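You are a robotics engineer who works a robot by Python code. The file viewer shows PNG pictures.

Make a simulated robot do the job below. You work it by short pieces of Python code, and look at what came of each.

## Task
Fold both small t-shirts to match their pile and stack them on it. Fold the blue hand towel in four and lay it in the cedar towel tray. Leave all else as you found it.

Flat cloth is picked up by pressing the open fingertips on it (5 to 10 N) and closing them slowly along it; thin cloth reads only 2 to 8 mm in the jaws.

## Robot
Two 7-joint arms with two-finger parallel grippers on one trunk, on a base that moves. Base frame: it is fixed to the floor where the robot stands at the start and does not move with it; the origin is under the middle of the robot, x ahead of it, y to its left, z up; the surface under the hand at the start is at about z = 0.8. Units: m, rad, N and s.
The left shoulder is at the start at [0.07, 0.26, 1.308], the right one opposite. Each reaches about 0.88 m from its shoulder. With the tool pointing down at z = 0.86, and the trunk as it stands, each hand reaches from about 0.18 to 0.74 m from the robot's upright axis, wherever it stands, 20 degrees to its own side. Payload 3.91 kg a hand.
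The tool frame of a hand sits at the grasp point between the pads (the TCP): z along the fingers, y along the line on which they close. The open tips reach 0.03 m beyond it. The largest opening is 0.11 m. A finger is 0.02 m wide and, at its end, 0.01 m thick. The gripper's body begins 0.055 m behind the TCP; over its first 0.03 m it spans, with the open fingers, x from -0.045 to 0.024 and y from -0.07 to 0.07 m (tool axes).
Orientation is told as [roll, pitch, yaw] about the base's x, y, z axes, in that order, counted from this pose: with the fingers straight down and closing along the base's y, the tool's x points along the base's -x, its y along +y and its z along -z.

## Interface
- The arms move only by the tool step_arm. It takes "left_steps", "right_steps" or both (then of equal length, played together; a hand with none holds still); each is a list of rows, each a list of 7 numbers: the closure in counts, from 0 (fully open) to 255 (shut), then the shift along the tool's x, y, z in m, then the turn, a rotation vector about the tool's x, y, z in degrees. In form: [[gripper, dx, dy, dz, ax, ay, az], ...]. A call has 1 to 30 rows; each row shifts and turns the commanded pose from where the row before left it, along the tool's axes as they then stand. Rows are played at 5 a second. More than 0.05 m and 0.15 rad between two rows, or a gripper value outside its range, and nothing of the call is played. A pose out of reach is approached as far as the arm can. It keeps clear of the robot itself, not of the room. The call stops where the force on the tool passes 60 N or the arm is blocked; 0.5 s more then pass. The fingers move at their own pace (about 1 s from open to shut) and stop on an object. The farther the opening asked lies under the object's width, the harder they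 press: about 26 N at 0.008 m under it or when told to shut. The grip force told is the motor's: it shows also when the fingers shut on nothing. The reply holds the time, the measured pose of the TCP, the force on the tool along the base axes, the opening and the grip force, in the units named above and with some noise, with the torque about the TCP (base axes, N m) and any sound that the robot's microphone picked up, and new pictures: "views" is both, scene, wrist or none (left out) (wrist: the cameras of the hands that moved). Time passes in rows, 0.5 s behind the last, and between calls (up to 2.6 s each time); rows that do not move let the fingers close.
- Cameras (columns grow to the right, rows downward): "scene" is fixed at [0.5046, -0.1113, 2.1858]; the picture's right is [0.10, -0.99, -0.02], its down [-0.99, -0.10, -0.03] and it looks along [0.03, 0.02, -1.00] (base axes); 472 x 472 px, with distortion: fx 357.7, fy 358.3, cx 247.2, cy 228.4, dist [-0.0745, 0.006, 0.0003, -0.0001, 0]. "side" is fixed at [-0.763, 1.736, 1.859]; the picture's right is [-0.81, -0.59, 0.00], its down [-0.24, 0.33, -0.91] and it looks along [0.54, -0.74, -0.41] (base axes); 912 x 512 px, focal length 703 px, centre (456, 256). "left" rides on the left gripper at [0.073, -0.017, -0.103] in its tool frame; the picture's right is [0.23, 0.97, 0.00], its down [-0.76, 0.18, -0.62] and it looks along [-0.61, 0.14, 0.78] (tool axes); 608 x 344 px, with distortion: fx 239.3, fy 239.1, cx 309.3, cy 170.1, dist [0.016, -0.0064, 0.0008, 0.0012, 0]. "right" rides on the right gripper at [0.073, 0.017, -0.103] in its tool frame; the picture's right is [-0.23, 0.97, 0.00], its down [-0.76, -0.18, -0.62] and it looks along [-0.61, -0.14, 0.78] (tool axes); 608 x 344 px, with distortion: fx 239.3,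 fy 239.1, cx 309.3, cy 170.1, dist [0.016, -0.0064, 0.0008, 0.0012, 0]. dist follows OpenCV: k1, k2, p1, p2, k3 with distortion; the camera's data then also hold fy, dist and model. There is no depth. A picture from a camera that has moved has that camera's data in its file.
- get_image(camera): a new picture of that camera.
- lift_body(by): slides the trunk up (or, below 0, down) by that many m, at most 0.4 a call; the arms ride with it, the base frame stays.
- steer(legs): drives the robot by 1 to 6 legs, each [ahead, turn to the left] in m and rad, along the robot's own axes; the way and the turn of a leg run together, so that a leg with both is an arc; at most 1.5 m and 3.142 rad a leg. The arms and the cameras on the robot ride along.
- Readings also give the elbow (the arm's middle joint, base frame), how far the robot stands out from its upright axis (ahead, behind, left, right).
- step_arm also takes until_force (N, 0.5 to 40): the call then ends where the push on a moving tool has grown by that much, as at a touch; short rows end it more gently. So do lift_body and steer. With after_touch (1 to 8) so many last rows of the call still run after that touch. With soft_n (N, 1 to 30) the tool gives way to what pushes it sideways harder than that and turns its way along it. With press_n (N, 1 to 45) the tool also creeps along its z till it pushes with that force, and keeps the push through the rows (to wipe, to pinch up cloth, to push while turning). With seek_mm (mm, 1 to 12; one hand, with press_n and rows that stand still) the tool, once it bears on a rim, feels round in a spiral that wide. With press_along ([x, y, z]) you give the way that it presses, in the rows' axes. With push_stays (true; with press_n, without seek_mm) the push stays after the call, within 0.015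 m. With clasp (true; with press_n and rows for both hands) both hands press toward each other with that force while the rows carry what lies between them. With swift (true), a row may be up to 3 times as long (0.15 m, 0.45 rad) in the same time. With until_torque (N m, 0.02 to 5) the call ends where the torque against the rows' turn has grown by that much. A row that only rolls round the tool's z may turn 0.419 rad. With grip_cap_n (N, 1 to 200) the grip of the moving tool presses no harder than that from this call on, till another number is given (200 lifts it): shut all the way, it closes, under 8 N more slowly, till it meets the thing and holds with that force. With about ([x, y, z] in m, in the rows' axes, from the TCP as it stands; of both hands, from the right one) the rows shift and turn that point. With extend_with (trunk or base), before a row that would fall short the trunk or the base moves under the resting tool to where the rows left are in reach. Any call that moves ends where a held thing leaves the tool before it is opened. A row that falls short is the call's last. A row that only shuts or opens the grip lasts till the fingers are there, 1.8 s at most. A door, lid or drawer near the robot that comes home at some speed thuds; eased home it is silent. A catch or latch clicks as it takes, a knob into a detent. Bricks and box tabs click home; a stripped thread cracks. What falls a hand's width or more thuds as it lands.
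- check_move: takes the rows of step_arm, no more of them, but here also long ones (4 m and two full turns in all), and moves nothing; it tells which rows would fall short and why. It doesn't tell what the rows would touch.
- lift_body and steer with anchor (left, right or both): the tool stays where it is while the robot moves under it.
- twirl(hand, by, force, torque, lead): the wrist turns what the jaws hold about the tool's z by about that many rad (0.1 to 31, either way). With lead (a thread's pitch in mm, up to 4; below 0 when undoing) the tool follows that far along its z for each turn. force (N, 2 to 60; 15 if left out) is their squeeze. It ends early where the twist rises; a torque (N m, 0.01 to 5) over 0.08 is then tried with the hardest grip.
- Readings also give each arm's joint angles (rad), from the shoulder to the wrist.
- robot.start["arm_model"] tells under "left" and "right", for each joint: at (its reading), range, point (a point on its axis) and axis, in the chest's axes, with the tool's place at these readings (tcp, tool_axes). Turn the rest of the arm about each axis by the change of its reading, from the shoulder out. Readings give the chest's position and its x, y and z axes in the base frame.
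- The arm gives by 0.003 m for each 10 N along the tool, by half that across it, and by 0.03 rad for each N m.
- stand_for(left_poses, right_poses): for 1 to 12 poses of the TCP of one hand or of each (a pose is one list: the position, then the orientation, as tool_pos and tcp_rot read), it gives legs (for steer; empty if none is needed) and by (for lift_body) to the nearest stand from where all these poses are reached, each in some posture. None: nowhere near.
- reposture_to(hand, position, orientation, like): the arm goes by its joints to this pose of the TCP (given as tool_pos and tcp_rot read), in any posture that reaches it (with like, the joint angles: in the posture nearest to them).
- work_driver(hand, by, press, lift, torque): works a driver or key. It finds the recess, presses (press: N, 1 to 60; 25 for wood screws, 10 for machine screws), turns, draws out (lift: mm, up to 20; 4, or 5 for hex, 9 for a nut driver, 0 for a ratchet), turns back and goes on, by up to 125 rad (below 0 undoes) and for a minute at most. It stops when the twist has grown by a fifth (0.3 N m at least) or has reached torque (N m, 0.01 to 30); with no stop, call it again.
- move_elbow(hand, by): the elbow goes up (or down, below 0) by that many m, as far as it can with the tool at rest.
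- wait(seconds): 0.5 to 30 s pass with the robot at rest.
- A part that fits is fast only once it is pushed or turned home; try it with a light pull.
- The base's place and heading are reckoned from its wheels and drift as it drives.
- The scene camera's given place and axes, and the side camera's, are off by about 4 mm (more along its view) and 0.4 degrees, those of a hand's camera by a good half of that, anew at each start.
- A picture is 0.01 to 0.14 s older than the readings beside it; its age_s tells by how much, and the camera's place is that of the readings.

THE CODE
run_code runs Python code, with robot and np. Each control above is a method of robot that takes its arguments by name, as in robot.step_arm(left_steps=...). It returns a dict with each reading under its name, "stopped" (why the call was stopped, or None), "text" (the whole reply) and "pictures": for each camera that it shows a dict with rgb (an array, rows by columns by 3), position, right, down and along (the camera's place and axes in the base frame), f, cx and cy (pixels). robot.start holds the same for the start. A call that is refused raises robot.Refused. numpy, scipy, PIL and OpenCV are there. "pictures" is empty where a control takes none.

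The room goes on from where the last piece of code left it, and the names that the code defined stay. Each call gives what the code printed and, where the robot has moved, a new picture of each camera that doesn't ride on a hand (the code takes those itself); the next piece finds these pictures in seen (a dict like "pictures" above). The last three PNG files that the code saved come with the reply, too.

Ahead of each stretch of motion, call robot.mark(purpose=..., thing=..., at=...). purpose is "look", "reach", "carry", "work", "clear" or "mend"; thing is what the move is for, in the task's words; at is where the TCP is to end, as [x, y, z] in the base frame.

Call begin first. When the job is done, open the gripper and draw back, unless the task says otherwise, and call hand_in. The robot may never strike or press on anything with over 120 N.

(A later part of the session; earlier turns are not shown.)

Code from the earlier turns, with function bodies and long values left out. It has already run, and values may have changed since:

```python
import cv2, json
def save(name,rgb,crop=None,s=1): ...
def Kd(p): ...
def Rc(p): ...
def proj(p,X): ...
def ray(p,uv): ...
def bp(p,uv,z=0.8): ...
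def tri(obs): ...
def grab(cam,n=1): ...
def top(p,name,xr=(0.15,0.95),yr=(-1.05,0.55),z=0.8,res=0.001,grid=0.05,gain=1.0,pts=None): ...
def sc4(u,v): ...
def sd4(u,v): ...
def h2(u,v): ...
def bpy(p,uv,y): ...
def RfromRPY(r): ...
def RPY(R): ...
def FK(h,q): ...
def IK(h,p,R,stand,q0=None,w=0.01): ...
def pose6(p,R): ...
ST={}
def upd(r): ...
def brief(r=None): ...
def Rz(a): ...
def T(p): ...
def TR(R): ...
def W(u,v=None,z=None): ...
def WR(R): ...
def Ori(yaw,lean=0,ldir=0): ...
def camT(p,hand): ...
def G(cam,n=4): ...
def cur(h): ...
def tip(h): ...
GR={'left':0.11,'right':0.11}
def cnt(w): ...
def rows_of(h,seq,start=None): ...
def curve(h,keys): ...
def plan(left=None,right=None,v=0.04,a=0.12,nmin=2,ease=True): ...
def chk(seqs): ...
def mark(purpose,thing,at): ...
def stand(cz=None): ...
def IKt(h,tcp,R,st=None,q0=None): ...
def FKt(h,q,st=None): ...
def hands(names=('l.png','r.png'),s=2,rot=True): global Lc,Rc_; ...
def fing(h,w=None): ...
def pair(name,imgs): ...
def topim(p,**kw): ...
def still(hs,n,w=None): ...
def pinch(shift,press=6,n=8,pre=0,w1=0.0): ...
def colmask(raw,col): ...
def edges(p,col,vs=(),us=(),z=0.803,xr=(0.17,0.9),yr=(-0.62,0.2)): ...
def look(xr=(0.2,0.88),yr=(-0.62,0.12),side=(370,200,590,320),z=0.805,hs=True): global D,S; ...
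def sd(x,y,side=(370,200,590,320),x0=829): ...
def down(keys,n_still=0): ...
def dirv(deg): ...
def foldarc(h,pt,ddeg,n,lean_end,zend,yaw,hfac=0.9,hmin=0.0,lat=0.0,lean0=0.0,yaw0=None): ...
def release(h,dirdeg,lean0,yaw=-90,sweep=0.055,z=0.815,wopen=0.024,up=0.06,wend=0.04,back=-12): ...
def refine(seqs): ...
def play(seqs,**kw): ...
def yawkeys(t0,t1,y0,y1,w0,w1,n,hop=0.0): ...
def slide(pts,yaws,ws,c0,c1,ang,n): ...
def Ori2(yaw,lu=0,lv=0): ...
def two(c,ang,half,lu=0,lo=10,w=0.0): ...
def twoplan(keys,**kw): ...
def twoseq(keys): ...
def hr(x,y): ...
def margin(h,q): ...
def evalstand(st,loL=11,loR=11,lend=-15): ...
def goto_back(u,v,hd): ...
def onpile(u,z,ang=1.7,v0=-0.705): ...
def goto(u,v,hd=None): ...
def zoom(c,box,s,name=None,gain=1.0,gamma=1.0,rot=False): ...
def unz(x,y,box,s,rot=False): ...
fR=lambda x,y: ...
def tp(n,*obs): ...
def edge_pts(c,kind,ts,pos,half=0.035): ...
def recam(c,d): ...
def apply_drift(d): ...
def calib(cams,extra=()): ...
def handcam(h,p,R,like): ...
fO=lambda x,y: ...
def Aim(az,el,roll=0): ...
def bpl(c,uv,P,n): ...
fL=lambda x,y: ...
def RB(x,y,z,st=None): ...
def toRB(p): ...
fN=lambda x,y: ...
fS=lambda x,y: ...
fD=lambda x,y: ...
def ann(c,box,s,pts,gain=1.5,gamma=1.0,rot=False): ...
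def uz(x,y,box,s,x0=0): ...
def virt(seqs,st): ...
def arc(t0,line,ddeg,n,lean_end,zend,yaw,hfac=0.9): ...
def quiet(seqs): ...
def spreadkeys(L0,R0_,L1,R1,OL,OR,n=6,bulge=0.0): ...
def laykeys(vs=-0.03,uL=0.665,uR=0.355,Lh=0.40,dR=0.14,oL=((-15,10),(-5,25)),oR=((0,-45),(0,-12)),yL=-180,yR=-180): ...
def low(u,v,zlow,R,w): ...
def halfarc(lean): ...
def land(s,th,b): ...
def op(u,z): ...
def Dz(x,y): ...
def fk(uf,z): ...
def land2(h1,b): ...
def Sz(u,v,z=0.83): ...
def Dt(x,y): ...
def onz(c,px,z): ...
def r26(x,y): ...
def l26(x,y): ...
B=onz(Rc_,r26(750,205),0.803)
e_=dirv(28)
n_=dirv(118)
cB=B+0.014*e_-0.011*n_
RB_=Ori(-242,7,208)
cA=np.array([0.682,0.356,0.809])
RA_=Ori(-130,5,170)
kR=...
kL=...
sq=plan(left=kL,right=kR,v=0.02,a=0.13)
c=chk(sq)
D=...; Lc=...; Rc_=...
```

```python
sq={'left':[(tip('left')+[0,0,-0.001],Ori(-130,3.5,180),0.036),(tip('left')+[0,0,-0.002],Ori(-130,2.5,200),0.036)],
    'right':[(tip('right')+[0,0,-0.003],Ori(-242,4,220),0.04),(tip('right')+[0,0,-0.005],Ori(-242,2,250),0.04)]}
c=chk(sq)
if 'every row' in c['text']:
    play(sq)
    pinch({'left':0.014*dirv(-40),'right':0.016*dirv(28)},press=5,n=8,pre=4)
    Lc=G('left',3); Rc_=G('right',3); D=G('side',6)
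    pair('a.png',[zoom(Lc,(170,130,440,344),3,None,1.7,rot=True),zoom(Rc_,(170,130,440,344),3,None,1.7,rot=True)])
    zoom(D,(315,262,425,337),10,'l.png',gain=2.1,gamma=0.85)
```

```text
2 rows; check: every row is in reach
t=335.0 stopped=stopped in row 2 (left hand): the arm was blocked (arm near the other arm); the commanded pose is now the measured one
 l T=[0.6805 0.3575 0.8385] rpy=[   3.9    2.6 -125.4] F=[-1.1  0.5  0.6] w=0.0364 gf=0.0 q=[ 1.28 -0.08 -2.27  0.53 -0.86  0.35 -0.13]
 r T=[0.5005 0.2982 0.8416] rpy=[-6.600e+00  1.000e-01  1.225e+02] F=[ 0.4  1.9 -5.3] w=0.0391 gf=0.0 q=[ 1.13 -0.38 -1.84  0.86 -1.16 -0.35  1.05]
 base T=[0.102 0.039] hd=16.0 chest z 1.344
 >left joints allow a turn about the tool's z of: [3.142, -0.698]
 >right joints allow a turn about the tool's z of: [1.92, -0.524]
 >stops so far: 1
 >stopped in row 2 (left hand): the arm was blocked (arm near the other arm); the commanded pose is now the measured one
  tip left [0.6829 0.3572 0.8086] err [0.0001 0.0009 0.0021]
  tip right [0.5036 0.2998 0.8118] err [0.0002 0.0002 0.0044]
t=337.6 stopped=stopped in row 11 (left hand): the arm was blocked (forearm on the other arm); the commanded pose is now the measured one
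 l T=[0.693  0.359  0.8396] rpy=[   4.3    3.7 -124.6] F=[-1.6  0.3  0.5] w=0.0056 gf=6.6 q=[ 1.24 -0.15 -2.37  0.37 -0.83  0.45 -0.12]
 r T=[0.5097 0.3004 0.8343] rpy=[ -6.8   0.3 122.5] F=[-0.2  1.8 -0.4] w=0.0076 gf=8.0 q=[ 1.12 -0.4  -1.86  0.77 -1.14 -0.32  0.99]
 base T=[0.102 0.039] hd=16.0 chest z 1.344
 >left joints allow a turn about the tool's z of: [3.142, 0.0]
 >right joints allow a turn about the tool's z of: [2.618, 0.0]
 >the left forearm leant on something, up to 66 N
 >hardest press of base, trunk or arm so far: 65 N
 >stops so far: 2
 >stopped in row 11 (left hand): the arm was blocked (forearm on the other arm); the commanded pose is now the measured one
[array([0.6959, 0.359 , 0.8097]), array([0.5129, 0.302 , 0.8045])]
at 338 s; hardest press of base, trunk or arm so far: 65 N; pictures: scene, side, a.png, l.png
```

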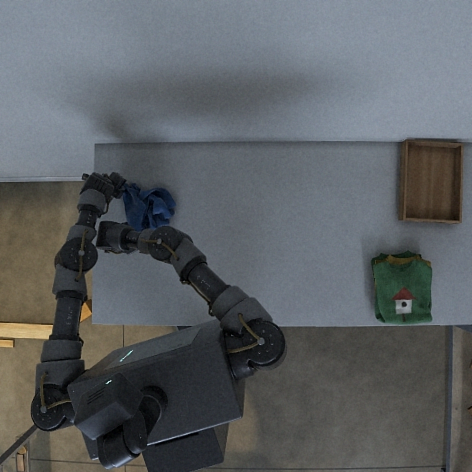

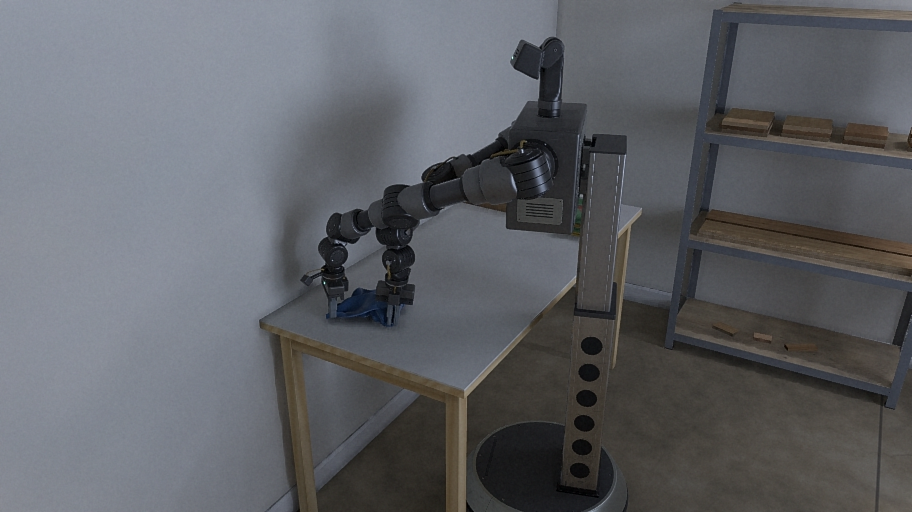

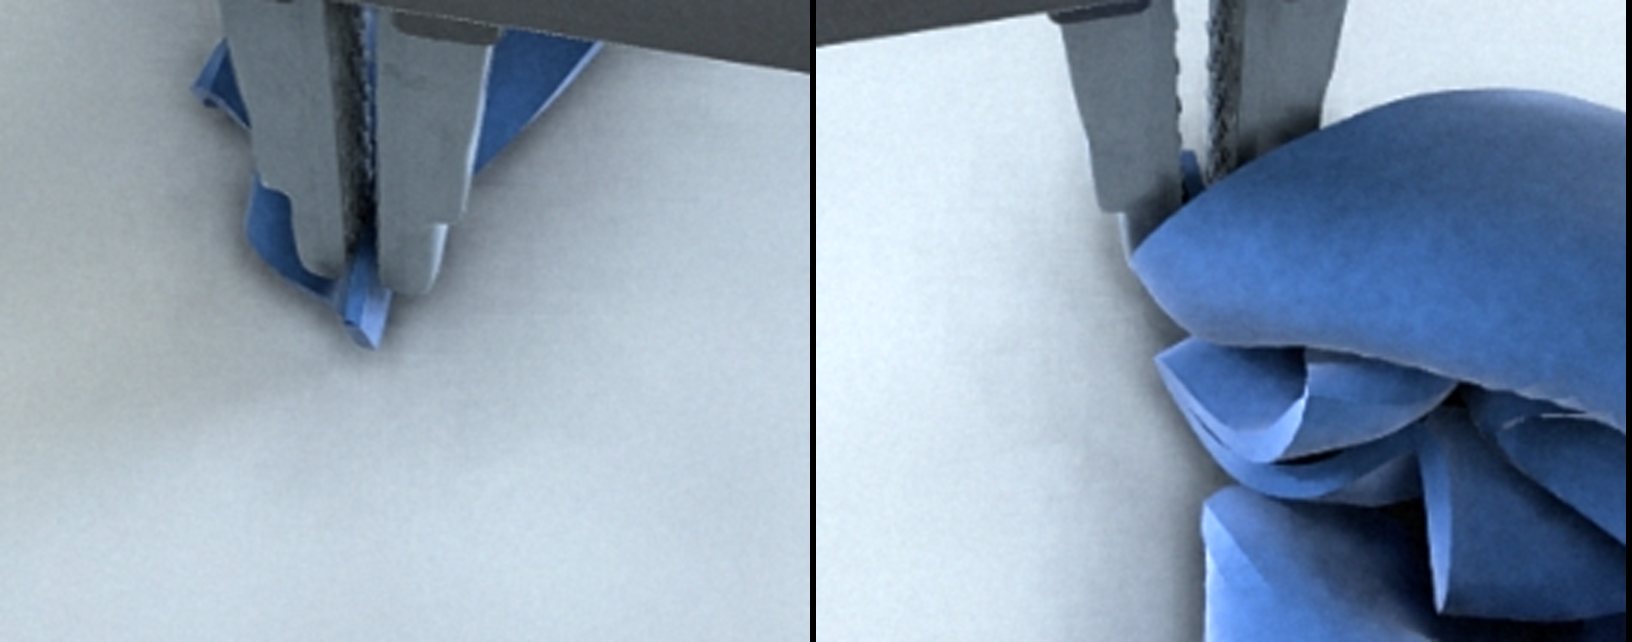

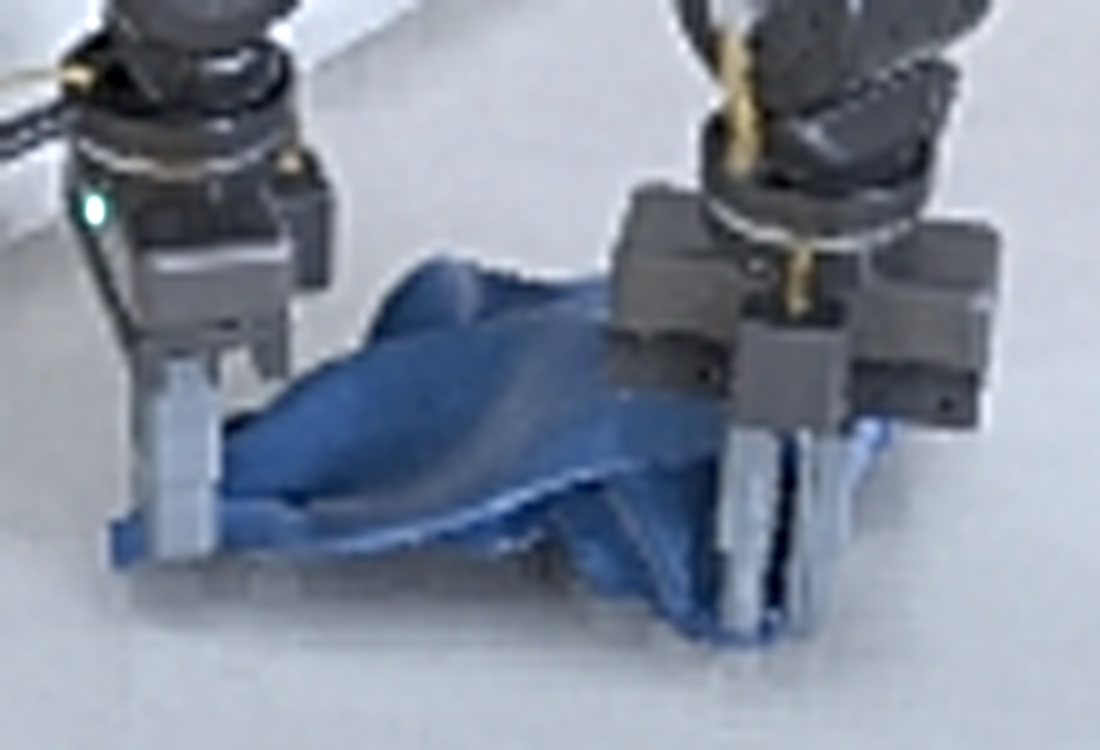

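```python
import inspect
print(brief())
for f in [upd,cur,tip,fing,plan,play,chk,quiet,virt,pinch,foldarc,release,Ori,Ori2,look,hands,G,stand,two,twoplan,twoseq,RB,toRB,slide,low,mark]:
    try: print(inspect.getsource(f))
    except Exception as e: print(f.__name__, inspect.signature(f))
```

```text
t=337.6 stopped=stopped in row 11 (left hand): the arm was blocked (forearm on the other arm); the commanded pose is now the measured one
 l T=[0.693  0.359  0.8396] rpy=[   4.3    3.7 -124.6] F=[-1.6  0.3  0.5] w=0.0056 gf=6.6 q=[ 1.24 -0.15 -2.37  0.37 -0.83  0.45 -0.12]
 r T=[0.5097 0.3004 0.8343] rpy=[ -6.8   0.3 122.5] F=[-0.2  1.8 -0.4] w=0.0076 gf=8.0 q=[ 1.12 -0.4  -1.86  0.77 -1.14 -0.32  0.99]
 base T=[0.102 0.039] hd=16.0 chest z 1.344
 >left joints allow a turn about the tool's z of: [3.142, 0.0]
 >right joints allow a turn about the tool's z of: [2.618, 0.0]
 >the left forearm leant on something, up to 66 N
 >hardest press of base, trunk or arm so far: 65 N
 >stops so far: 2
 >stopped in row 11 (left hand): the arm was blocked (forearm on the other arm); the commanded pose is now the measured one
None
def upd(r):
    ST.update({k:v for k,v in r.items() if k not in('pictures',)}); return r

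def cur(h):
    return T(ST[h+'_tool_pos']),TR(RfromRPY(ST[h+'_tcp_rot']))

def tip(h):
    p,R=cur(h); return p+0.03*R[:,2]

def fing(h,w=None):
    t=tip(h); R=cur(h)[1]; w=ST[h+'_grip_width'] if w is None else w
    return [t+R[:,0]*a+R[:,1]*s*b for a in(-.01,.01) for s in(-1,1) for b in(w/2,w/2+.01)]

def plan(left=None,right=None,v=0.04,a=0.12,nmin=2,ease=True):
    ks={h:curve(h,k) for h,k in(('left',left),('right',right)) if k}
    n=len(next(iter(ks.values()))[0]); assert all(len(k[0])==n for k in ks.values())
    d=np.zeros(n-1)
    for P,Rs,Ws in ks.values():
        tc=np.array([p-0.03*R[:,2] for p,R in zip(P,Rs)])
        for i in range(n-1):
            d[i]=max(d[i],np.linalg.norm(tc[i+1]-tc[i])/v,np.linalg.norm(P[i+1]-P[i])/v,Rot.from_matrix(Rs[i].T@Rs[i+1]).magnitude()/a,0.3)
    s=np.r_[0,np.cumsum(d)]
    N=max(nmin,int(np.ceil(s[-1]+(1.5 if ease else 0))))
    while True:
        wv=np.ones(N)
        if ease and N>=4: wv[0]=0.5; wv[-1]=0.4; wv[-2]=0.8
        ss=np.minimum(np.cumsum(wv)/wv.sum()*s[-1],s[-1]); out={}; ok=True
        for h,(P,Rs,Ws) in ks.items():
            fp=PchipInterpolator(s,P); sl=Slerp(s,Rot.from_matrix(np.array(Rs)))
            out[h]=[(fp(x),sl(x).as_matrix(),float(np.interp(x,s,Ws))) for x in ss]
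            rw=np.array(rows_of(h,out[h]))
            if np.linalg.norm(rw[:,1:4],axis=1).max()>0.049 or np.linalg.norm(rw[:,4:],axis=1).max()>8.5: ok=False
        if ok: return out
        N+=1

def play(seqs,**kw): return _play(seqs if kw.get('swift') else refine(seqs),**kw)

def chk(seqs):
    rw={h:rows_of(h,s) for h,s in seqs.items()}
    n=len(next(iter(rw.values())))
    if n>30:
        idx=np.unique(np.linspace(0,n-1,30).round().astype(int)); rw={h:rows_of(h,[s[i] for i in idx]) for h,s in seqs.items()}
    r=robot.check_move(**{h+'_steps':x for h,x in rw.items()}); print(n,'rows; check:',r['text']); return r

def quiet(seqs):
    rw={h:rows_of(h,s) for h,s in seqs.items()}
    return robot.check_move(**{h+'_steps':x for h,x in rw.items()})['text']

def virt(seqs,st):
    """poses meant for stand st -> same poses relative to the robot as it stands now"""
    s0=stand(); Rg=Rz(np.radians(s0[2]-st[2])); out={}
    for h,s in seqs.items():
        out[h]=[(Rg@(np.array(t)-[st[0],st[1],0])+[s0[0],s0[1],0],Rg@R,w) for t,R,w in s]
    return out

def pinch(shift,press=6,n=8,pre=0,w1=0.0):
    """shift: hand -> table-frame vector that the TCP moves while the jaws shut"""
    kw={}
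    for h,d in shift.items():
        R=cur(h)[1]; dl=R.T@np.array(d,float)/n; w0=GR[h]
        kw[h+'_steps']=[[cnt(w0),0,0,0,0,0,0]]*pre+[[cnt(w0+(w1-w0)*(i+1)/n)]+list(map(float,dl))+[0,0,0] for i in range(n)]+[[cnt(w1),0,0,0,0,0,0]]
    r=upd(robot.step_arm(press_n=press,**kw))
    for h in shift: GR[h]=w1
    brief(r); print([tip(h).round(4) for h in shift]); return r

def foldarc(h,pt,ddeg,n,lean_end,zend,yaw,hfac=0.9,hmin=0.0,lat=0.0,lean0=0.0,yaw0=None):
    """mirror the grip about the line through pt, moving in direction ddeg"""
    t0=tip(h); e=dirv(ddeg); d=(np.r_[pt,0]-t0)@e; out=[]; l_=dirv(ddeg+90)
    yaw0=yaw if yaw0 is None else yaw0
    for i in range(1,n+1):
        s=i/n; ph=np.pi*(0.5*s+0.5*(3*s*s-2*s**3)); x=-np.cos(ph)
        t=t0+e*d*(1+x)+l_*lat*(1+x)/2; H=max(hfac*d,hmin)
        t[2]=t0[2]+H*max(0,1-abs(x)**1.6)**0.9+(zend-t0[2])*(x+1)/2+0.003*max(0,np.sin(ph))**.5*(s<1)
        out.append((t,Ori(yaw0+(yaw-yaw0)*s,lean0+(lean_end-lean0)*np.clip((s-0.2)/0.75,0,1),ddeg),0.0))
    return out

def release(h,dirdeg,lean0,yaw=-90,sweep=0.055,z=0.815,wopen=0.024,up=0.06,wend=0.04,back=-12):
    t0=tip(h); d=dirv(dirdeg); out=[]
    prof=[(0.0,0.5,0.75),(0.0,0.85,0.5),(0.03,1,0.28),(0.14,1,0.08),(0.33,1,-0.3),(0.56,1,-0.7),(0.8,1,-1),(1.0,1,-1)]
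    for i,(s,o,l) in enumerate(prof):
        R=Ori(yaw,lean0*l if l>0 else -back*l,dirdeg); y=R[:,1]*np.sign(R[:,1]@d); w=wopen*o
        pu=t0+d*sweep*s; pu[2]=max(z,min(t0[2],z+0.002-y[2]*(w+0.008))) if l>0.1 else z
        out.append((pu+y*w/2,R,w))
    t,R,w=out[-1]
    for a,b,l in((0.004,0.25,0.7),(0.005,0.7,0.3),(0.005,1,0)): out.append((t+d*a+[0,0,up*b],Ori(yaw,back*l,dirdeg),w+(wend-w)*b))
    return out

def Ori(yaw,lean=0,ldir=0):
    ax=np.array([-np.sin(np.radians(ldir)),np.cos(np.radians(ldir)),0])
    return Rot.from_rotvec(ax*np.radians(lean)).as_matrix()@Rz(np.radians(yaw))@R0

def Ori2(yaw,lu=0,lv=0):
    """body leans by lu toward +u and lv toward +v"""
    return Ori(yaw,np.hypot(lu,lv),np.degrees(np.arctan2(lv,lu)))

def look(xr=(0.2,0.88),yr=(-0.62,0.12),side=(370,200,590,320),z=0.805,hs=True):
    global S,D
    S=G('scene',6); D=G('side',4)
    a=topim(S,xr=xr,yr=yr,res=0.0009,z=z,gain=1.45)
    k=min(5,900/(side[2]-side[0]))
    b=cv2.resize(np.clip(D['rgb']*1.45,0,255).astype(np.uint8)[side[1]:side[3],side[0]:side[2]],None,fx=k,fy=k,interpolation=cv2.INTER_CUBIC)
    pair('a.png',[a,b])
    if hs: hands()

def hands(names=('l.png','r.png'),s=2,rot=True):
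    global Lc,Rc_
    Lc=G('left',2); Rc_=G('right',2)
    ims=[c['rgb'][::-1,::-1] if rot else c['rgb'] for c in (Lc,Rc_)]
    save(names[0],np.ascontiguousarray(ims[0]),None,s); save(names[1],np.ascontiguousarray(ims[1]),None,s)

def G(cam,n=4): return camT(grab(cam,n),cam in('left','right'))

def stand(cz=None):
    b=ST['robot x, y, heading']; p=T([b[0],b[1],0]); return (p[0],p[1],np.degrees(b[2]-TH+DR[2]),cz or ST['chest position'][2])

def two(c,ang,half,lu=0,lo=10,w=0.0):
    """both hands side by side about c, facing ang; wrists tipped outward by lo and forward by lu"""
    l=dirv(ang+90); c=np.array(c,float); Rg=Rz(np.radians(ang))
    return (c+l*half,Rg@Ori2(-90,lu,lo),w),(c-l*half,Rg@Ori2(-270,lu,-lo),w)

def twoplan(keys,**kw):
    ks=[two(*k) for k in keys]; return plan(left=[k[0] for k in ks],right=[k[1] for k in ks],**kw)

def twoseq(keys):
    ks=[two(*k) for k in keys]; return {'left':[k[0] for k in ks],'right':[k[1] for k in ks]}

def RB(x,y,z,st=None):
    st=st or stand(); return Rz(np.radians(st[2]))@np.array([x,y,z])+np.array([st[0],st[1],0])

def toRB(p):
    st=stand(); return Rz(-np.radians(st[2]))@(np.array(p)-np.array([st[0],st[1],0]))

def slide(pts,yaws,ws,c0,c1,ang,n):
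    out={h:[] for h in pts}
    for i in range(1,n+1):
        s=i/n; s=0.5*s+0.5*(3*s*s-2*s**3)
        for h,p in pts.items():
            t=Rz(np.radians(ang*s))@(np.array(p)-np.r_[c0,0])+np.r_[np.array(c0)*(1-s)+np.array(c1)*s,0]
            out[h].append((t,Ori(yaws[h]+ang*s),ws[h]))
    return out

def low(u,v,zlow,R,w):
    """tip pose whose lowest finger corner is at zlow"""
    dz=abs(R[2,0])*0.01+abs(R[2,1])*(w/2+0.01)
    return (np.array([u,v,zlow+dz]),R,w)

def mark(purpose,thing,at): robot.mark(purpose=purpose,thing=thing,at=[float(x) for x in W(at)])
at 338 s; hardest press of base, trunk or arm so far: 65 N; pictures: none, as the robot has not moved
```

```python
S=G('scene',6); D=G('side',4)
a=cv2.resize(np.clip(S['rgb']*1.3,0,255).astype(np.uint8)[100:400,20:340],None,fx=2.8,fy=2.8,interpolation=cv2.INTER_CUBIC)
b=cv2.resize(np.clip(D['rgb']*1.3,0,255).astype(np.uint8)[60:380,300:660],None,fx=2.6,fy=2.6,interpolation=cv2.INTER_CUBIC)
pair('a.png',[a,b]); hands()
print({k:v for k,v in ST.items() if 'elbow' in k or 'chest' in k})
print(T(ST['left_elbow']) if 'left_elbow' in ST else list(ST.keys()))
print(stand())
```

```text
{'left_elbow': [0.428, 0.375, 1.203], 'right_elbow': [0.485, 0.109, 1.187], 'chest position': [0.1113, 0.0508, 1.3436], 'chest axes': [[0.9285, 0.3713, 0.0004], [-0.3713, 0.9285, 0.0007], [-0.0001, -0.0008, 1.0]]}
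[0.44145565 0.33999586 1.203     ]
(np.float64(0.10226296887496597), np.float64(0.03881813081755952), np.float64(17.317394939258175), 1.3436)
at 338 s; hardest press of base, trunk or arm so far: 65 N; pictures: a.png, l.png, r.png
```

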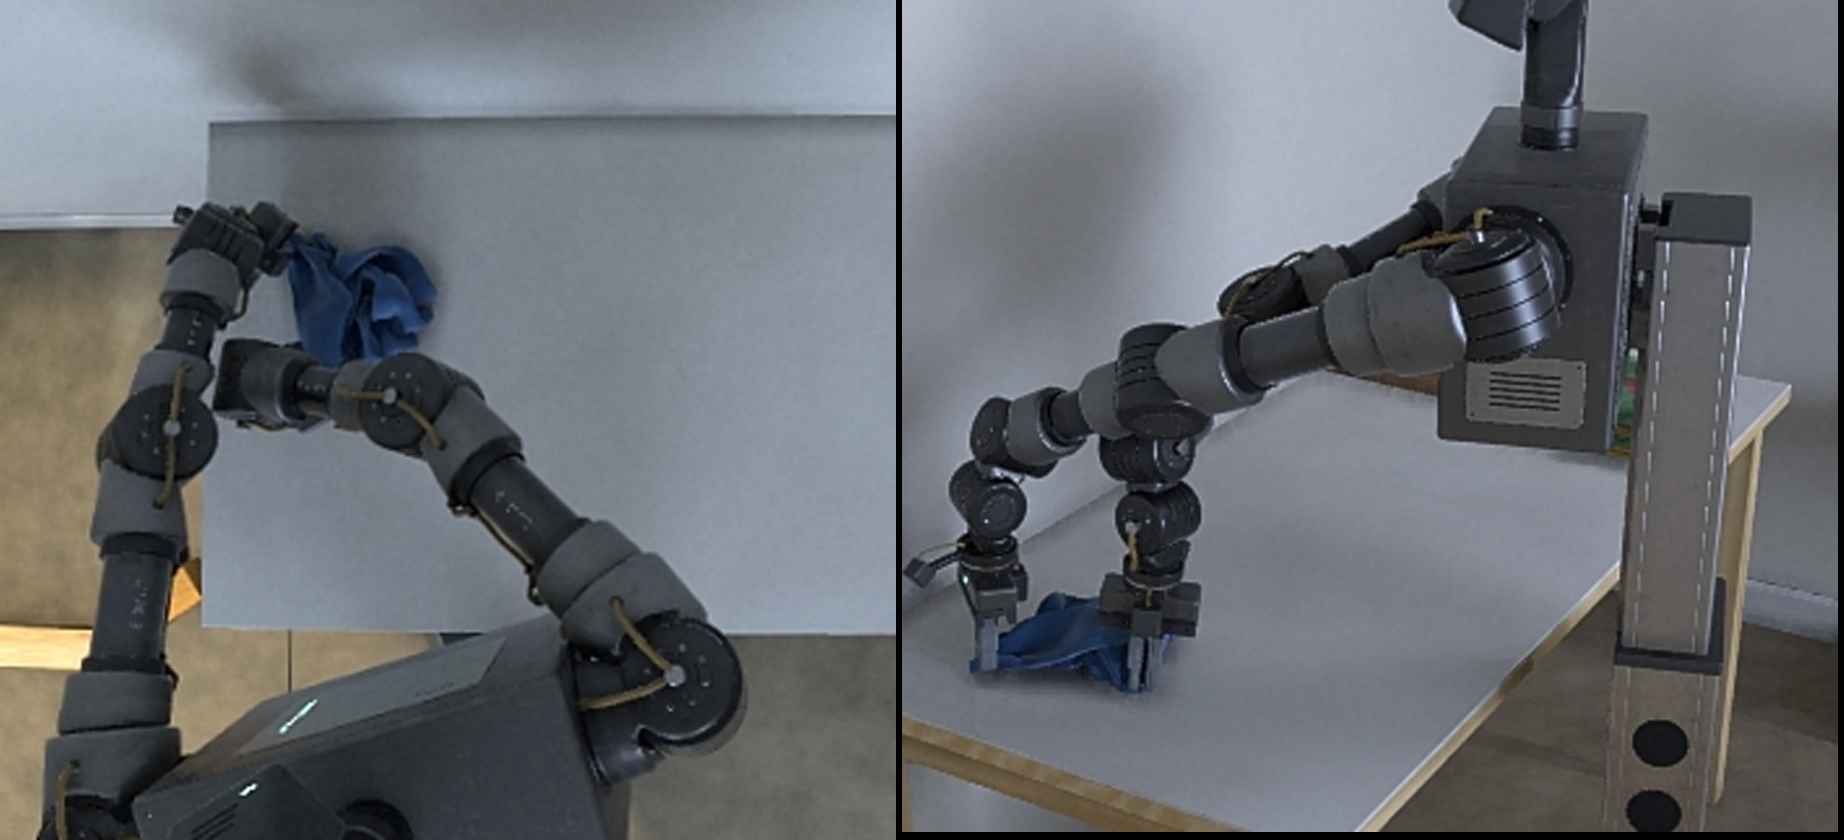

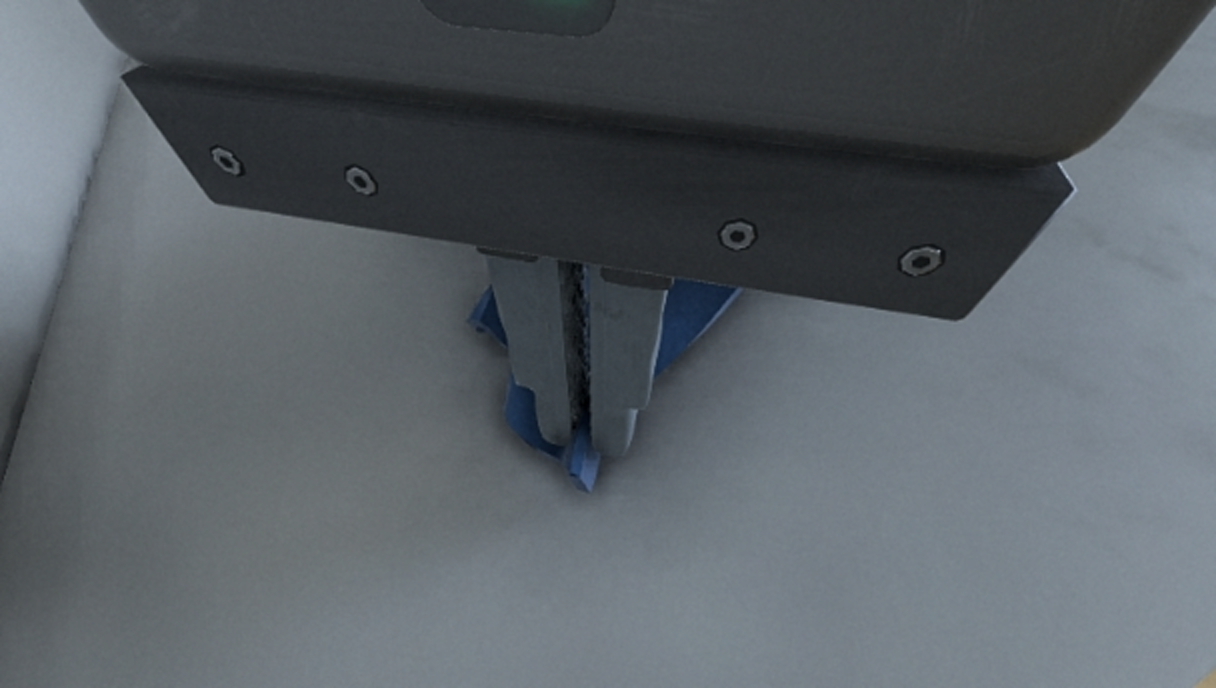

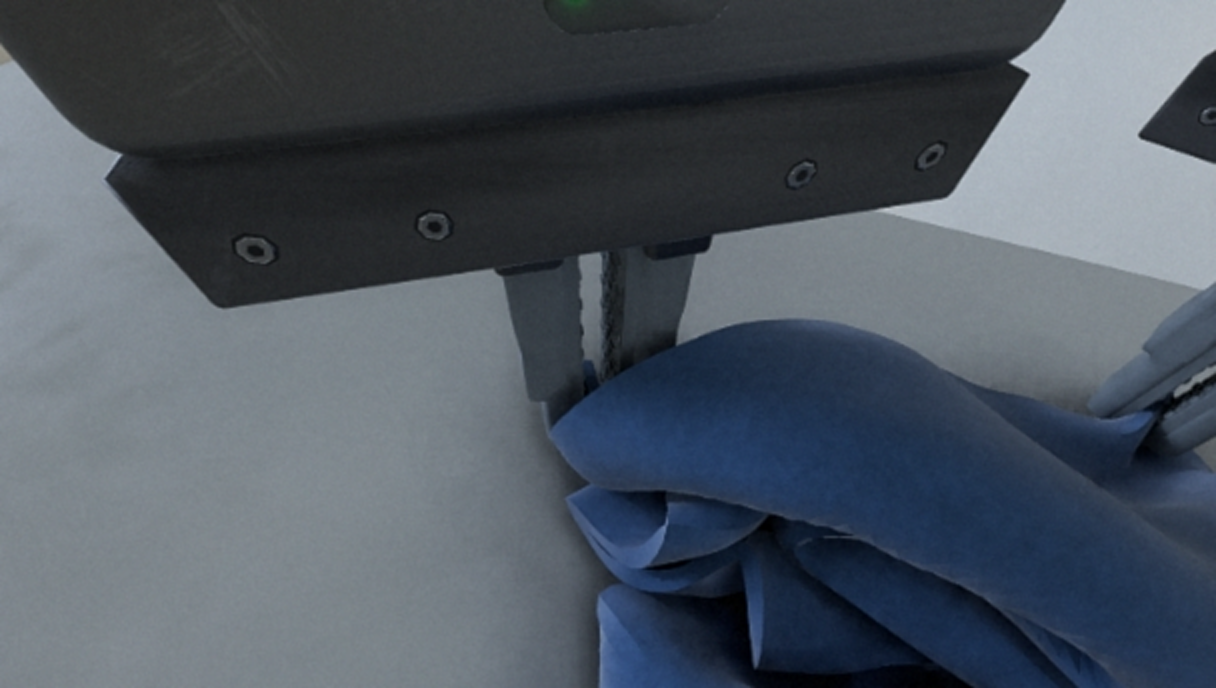

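```python
L0=tip('left');R0_=tip('right'); print(L0,R0_,GR)
KL=[(L0+[-0.002,0.004,0.02],Ori2(-129,-4,3),0),(np.array([0.665,0.36,0.88]),Ori2(-118,-4,6),0),(np.array([0.62,0.35,0.96]),Ori2(-105,-4,8),0)]
KR=[(R0_+[0.0,-0.03,0.014],Ori2(-238,-6,-6),0),(np.array([0.515,0.205,0.87]),Ori2(-205,-4,-8),0),(np.array([0.535,0.13,0.96]),Ori2(-150,-4,-8),0)]
sq=plan(left=KL,right=KR,v=0.03,a=0.13)
c=chk(sq)
print([round(np.linalg.norm(a[0]-b[0]),3) for a,b in zip(sq['left'],sq['right'])])
```

```text
[0.69590184 0.35903874 0.80974558] [0.51293579 0.30199087 0.80451254] {'left': 0.0, 'right': 0.0}
15 rows; check: every row is in reach
[np.float64(0.196), np.float64(0.205), np.float64(0.209), np.float64(0.211), np.float64(0.213), np.float64(0.215), np.float64(0.218), np.float64(0.221), np.float64(0.224), np.float64(0.227), np.float64(0.229), np.float64(0.232), np.float64(0.234), np.float64(0.235), np.float64(0.236)]
at 338 s; hardest press of base, trunk or arm so far: 65 N; pictures: scene, side
```

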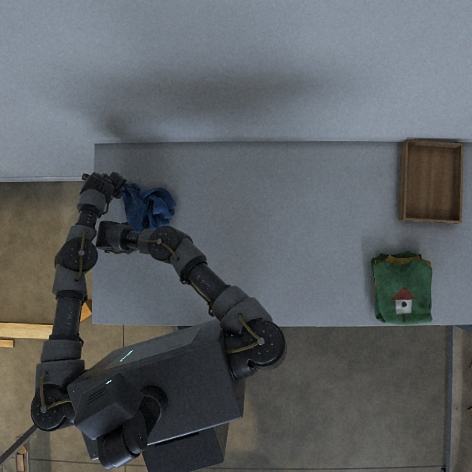

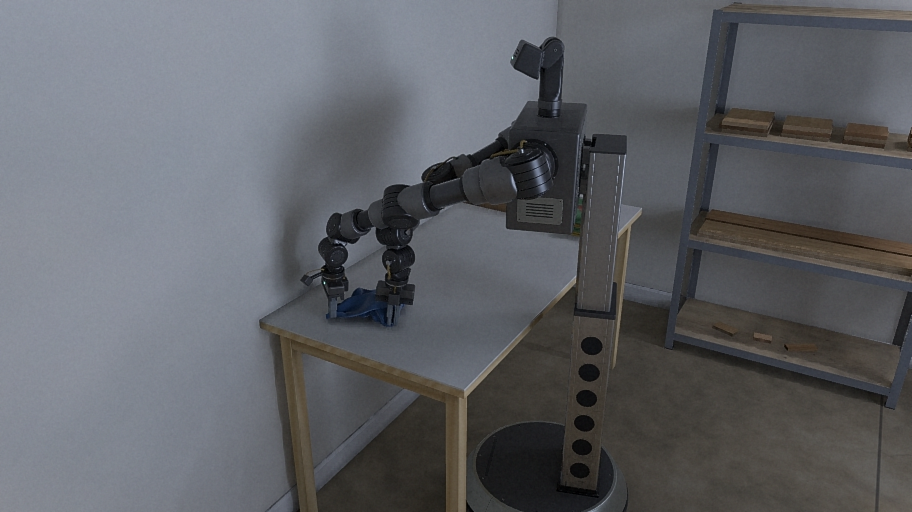

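```python
mark('work','blue hand towel',(0.58,0.24,0.99))
r=play(sq); brief(r); print(r['stopped'])
S=G('scene',6); D=G('side',4)
a=cv2.resize(np.clip(S['rgb']*1.3,0,255).astype(np.uint8)[100:400,20:340],None,fx=2.8,fy=2.8,interpolation=cv2.INTER_CUBIC)
b=cv2.resize(np.clip(D['rgb']*1.4,0,255).astype(np.uint8)[160:380,280:520],None,fx=3.8,fy=3.8,interpolation=cv2.INTER_CUBIC)
pair('a.png',[a,b]); hands()
```

```text
t=341.4 stopped=None
 l T=[0.6191 0.3547 0.9901] rpy=[   5.8   -6.9 -100.9] F=[-0.9 -0.2  0.3] w=0.0041 gf=25.8 q=[ 1.5   0.34 -1.79  1.36 -1.17  0.05  0.46]
 r T=[0.5341 0.1268 0.9867] rpy=[  -5.1    7.  -146.4] F=[ 0.3  2.5 -6.8] w=0.0029 gf=25.6 q=[ 1.56  0.17 -1.92  1.93 -1.15 -0.25 -0.06]
 base T=[0.102 0.039] hd=16.0 chest z 1.345
 >left joints allow a turn about the tool's z of: [3.84, -2.618]
 >right joints allow a turn about the tool's z of: [3.142, -2.967]
 >the left forearm leant on something, up to 10 N
 >hardest press of base, trunk or arm so far: 65 N
 >stops so far: 2
  tip left [0.6211 0.3505 0.9605] err [0.0011 0.0005 0.0005]
  tip right [0.536  0.1309 0.957 ] err [ 0.001   0.0009 -0.003 ]
t=341.4 stopped=None
 l T=[0.6191 0.3547 0.9901] rpy=[   5.8   -6.9 -100.9] F=[-0.9 -0.2  0.3] w=0.0041 gf=25.8 q=[ 1.5   0.34 -1.79  1.36 -1.17  0.05  0.46]
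 r T=[0.5341 0.1268 0.9867] rpy=[  -5.1    7.  -146.4] F=[ 0.3  2.5 -6.8] w=0.0029 gf=25.6 q=[ 1.56  0.17 -1.92  1.93 -1.15 -0.25 -0.06]
 base T=[0.102 0.039] hd=16.0 chest z 1.345
 >left joints allow a turn about the tool's z of: [3.84, -2.618]
 >right joints allow a turn about the tool's z of: [3.142, -2.967]
 >the left forearm leant on something, up to 10 N
 >hardest press of base, trunk or arm so far: 65 N
 >stops so far: 2
None
at 341 s; hardest press of base, trunk or arm so far: 65 N; pictures: scene, side, a.png, l.png, r.png
```

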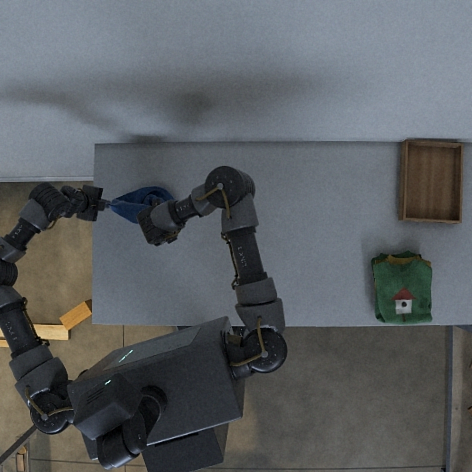

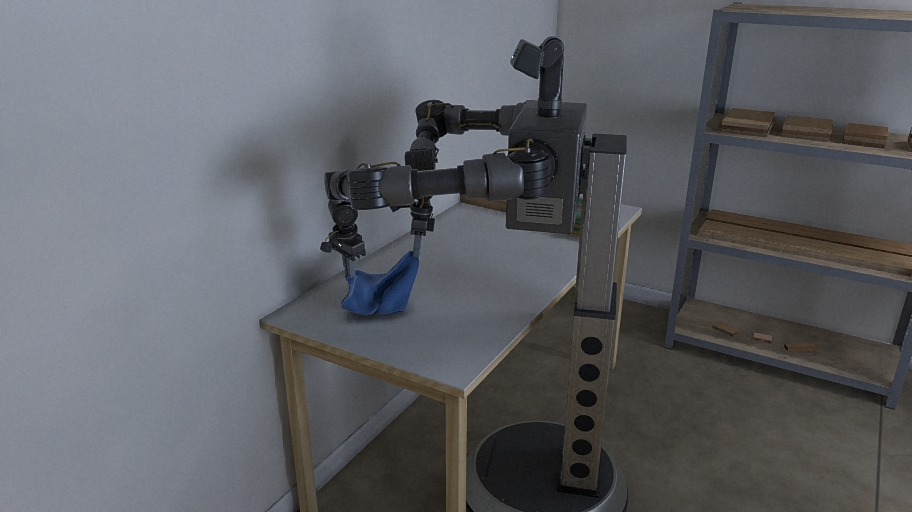

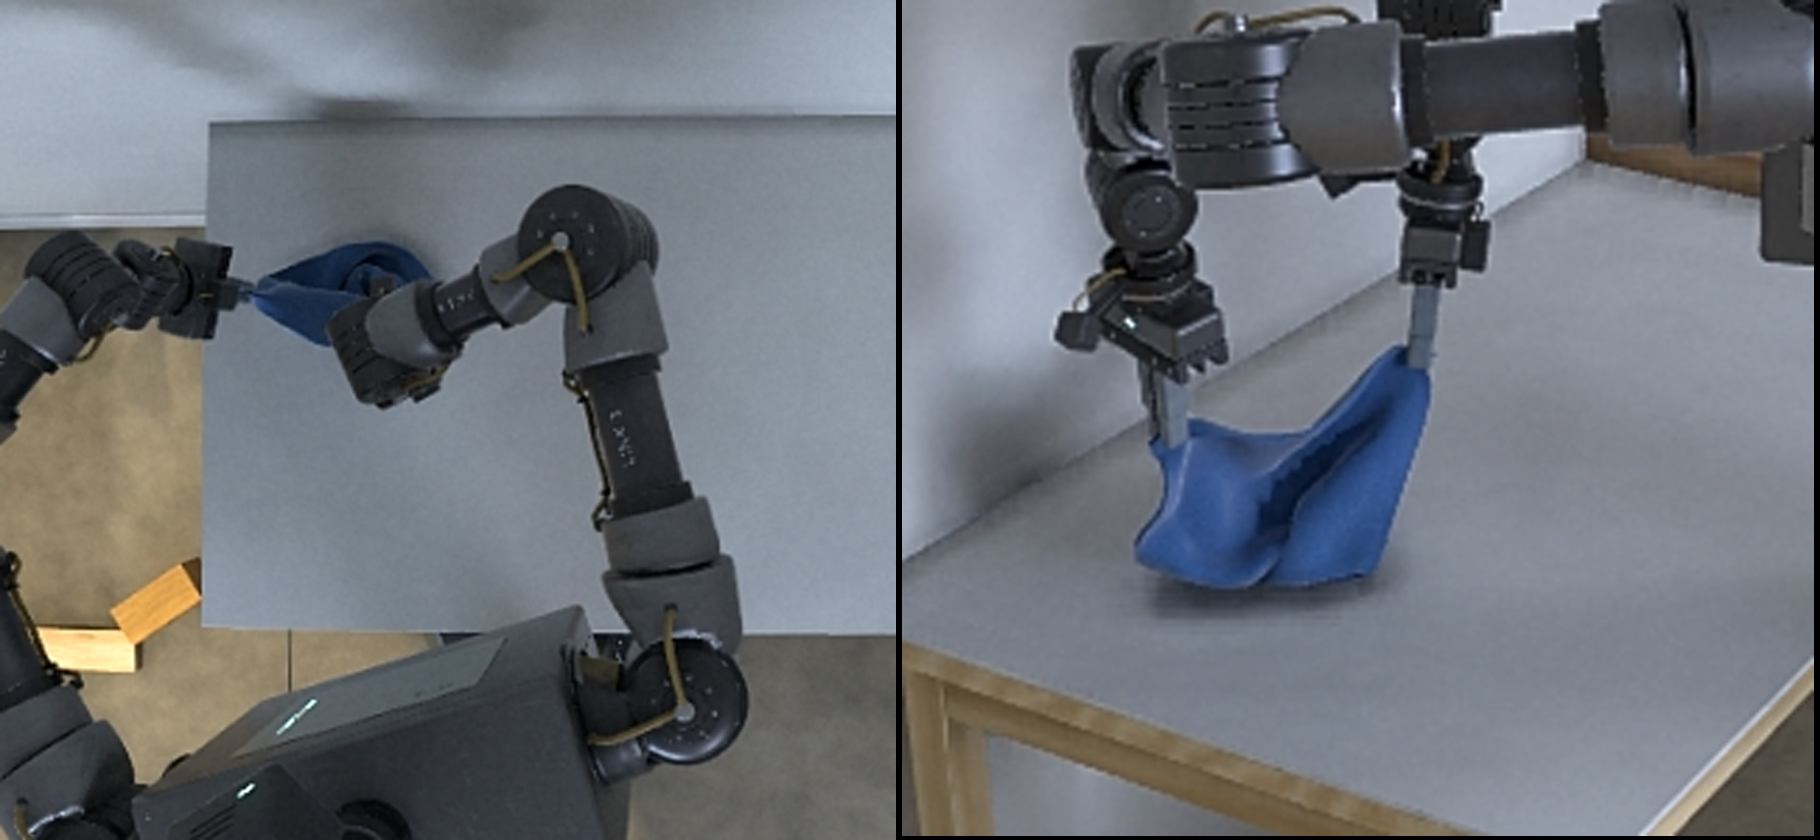

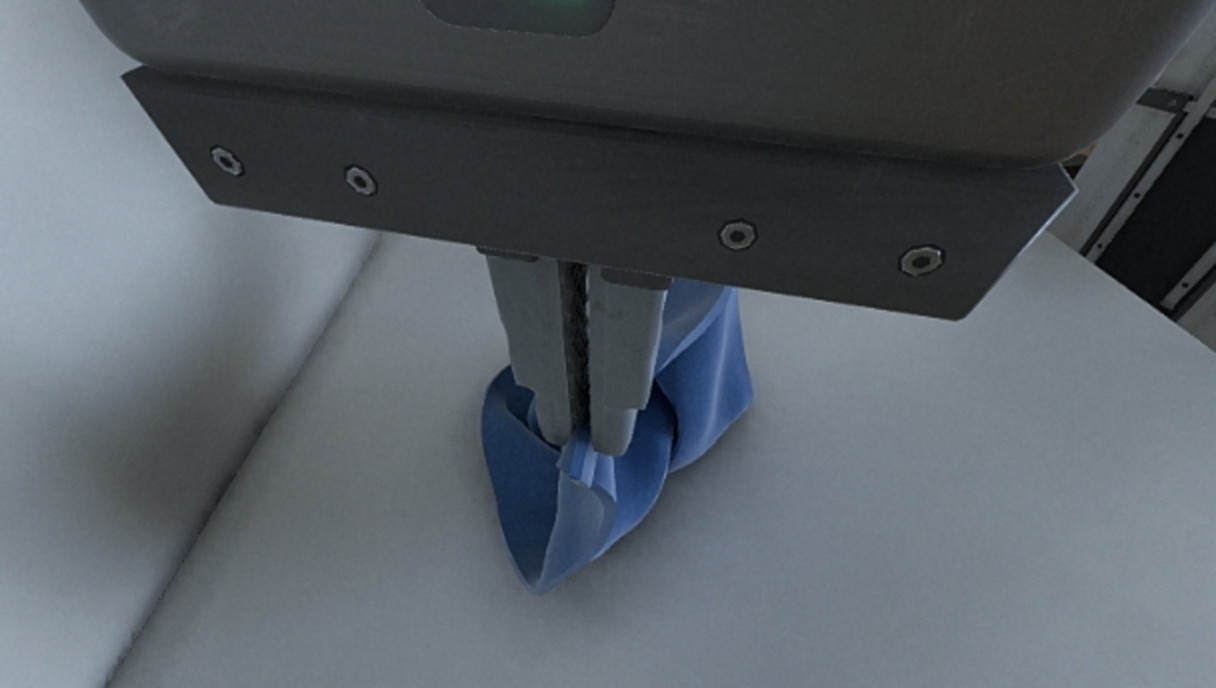

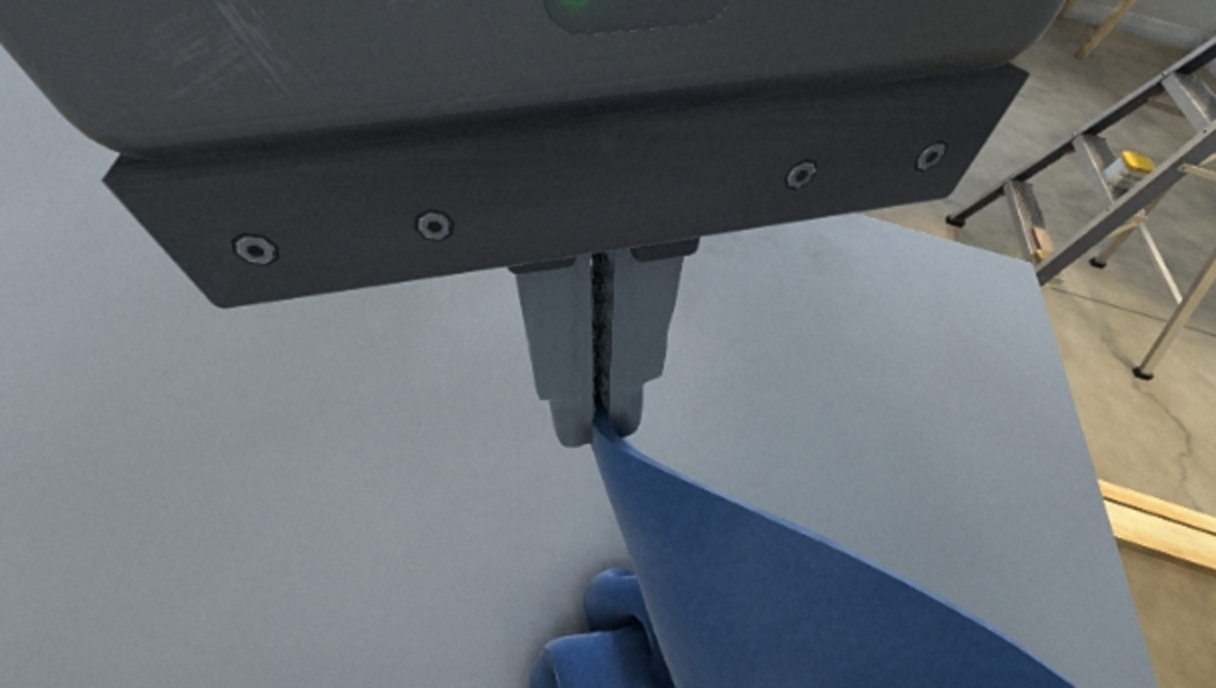

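```python
st=stand(); hd=st[2]
def pairpose(c,ang,half,lu=0,lo=8,w=0.0,dyl=0,dyr=0):
    l=dirv(ang+90); c=np.array(c,float); Rg=Rz(np.radians(ang))
    return (c+l*half,Rg@Ori2(-90+dyl,lu,lo),w),(c-l*half,Rg@Ori2(-90+dyr,lu,-lo),w)
for zt,lu,xx in((1.25,-15,0.52),(1.30,-20,0.52),(1.35,-25,0.54)):
    k1=pairpose((0.585,0.215,1.10),-3,0.122,-8,8,dyl=-3,dyr=-22)
    k2=pairpose(RB(xx,0,zt),hd,0.128,lu,10)
    sq=plan(left=[k1[0],k2[0]],right=[k1[1],k2[1]],v=0.04,a=0.13)
    c=chk(sq)
```

```text
13 rows; check: every row is in reach
13 rows; check: every row is in reach
13 rows; check: every row is in reach
at 341 s; hardest press of base, trunk or arm so far: 65 N; pictures: scene, side
```

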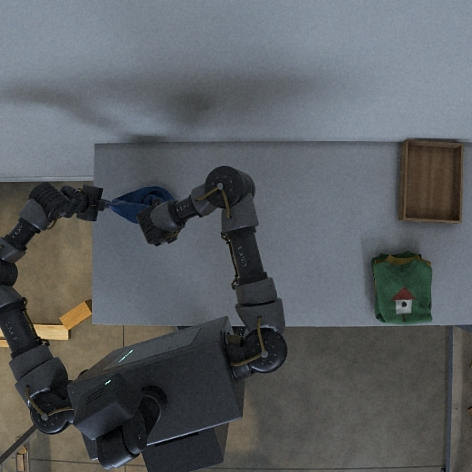

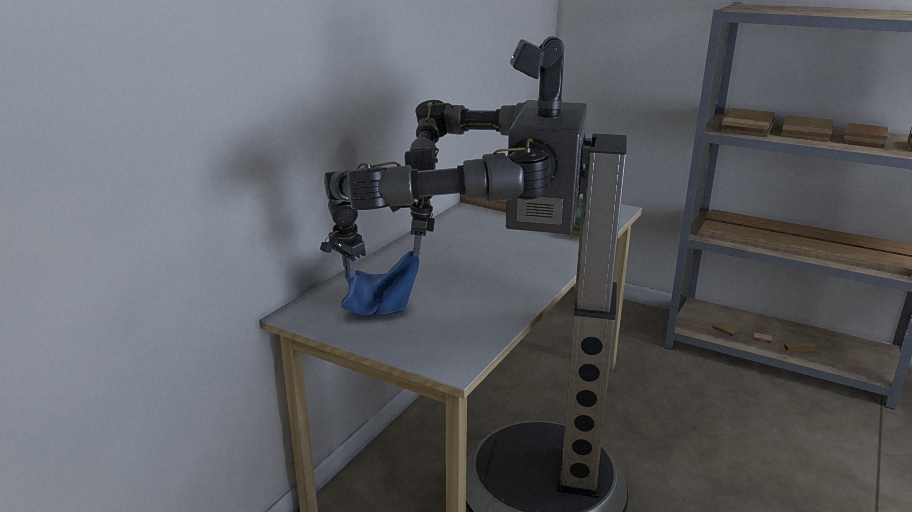

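```python
k1=pairpose((0.585,0.215,1.10),-3,0.122,-8,8,dyl=-3,dyr=-22)
k2=pairpose(RB(0.53,-0.02,1.33),hd,0.13,-15,10)
sq=plan(left=[k1[0],k2[0]],right=[k1[1],k2[1]],v=0.04,a=0.13)
c=chk(sq)
if 'every row' in c['text']:
    mark('work','blue hand towel',RB(0.53,-0.02,1.36))
    r=play(sq); print(r['stopped'])
S=G('scene',6); D=G('side',4)
a=cv2.resize(np.clip(S['rgb']*1.3,0,255).astype(np.uint8)[100:400,20:340],None,fx=2.8,fy=2.8,interpolation=cv2.INTER_CUBIC)
b=cv2.resize(np.clip(D['rgb']*1.4,0,255).astype(np.uint8)[60:360,280:520],None,fx=3,fy=3,interpolation=cv2.INTER_CUBIC)
pair('a.png',[a,b]); hands()
```

```text
13 rows; check: every row is in reach
t=344.5 stopped=None
 l T=[0.5667 0.3039 1.3583] rpy=[ 15.3  -9.7 -69.7] F=[-0.8 -0.2  0.2] w=0.0041 gf=25.7 q=[ 2.34  0.37 -1.81  1.78 -1.24  0.47  1.49]
 r T=[0.6463 0.0467 1.359 ] rpy=[ 15.3  10.  -66.6] F=[-0.3  2.3 -4.7] w=0.0029 gf=26.2 q=[ 2.39  0.48 -1.89  1.84 -1.2   0.49 -1.71]
 base T=[0.102 0.039] hd=16.0 chest z 1.344
 >left joints allow a turn about the tool's z of: [4.712, -1.571]
 >right joints allow a turn about the tool's z of: [4.712, -1.396]
 >hardest press of base, trunk or arm so far: 65 N
 >stops so far: 2
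  tip left [0.5756 0.3014 1.3298] err [ 0.0001 -0.0002 -0.0002]
  tip right [0.6521 0.0541 1.3305] err [-0.0008  0.0007  0.0005]
None
at 346 s; hardest press of base, trunk or arm so far: 65 N; pictures: scene, side, a.png, l.png, r.png
```

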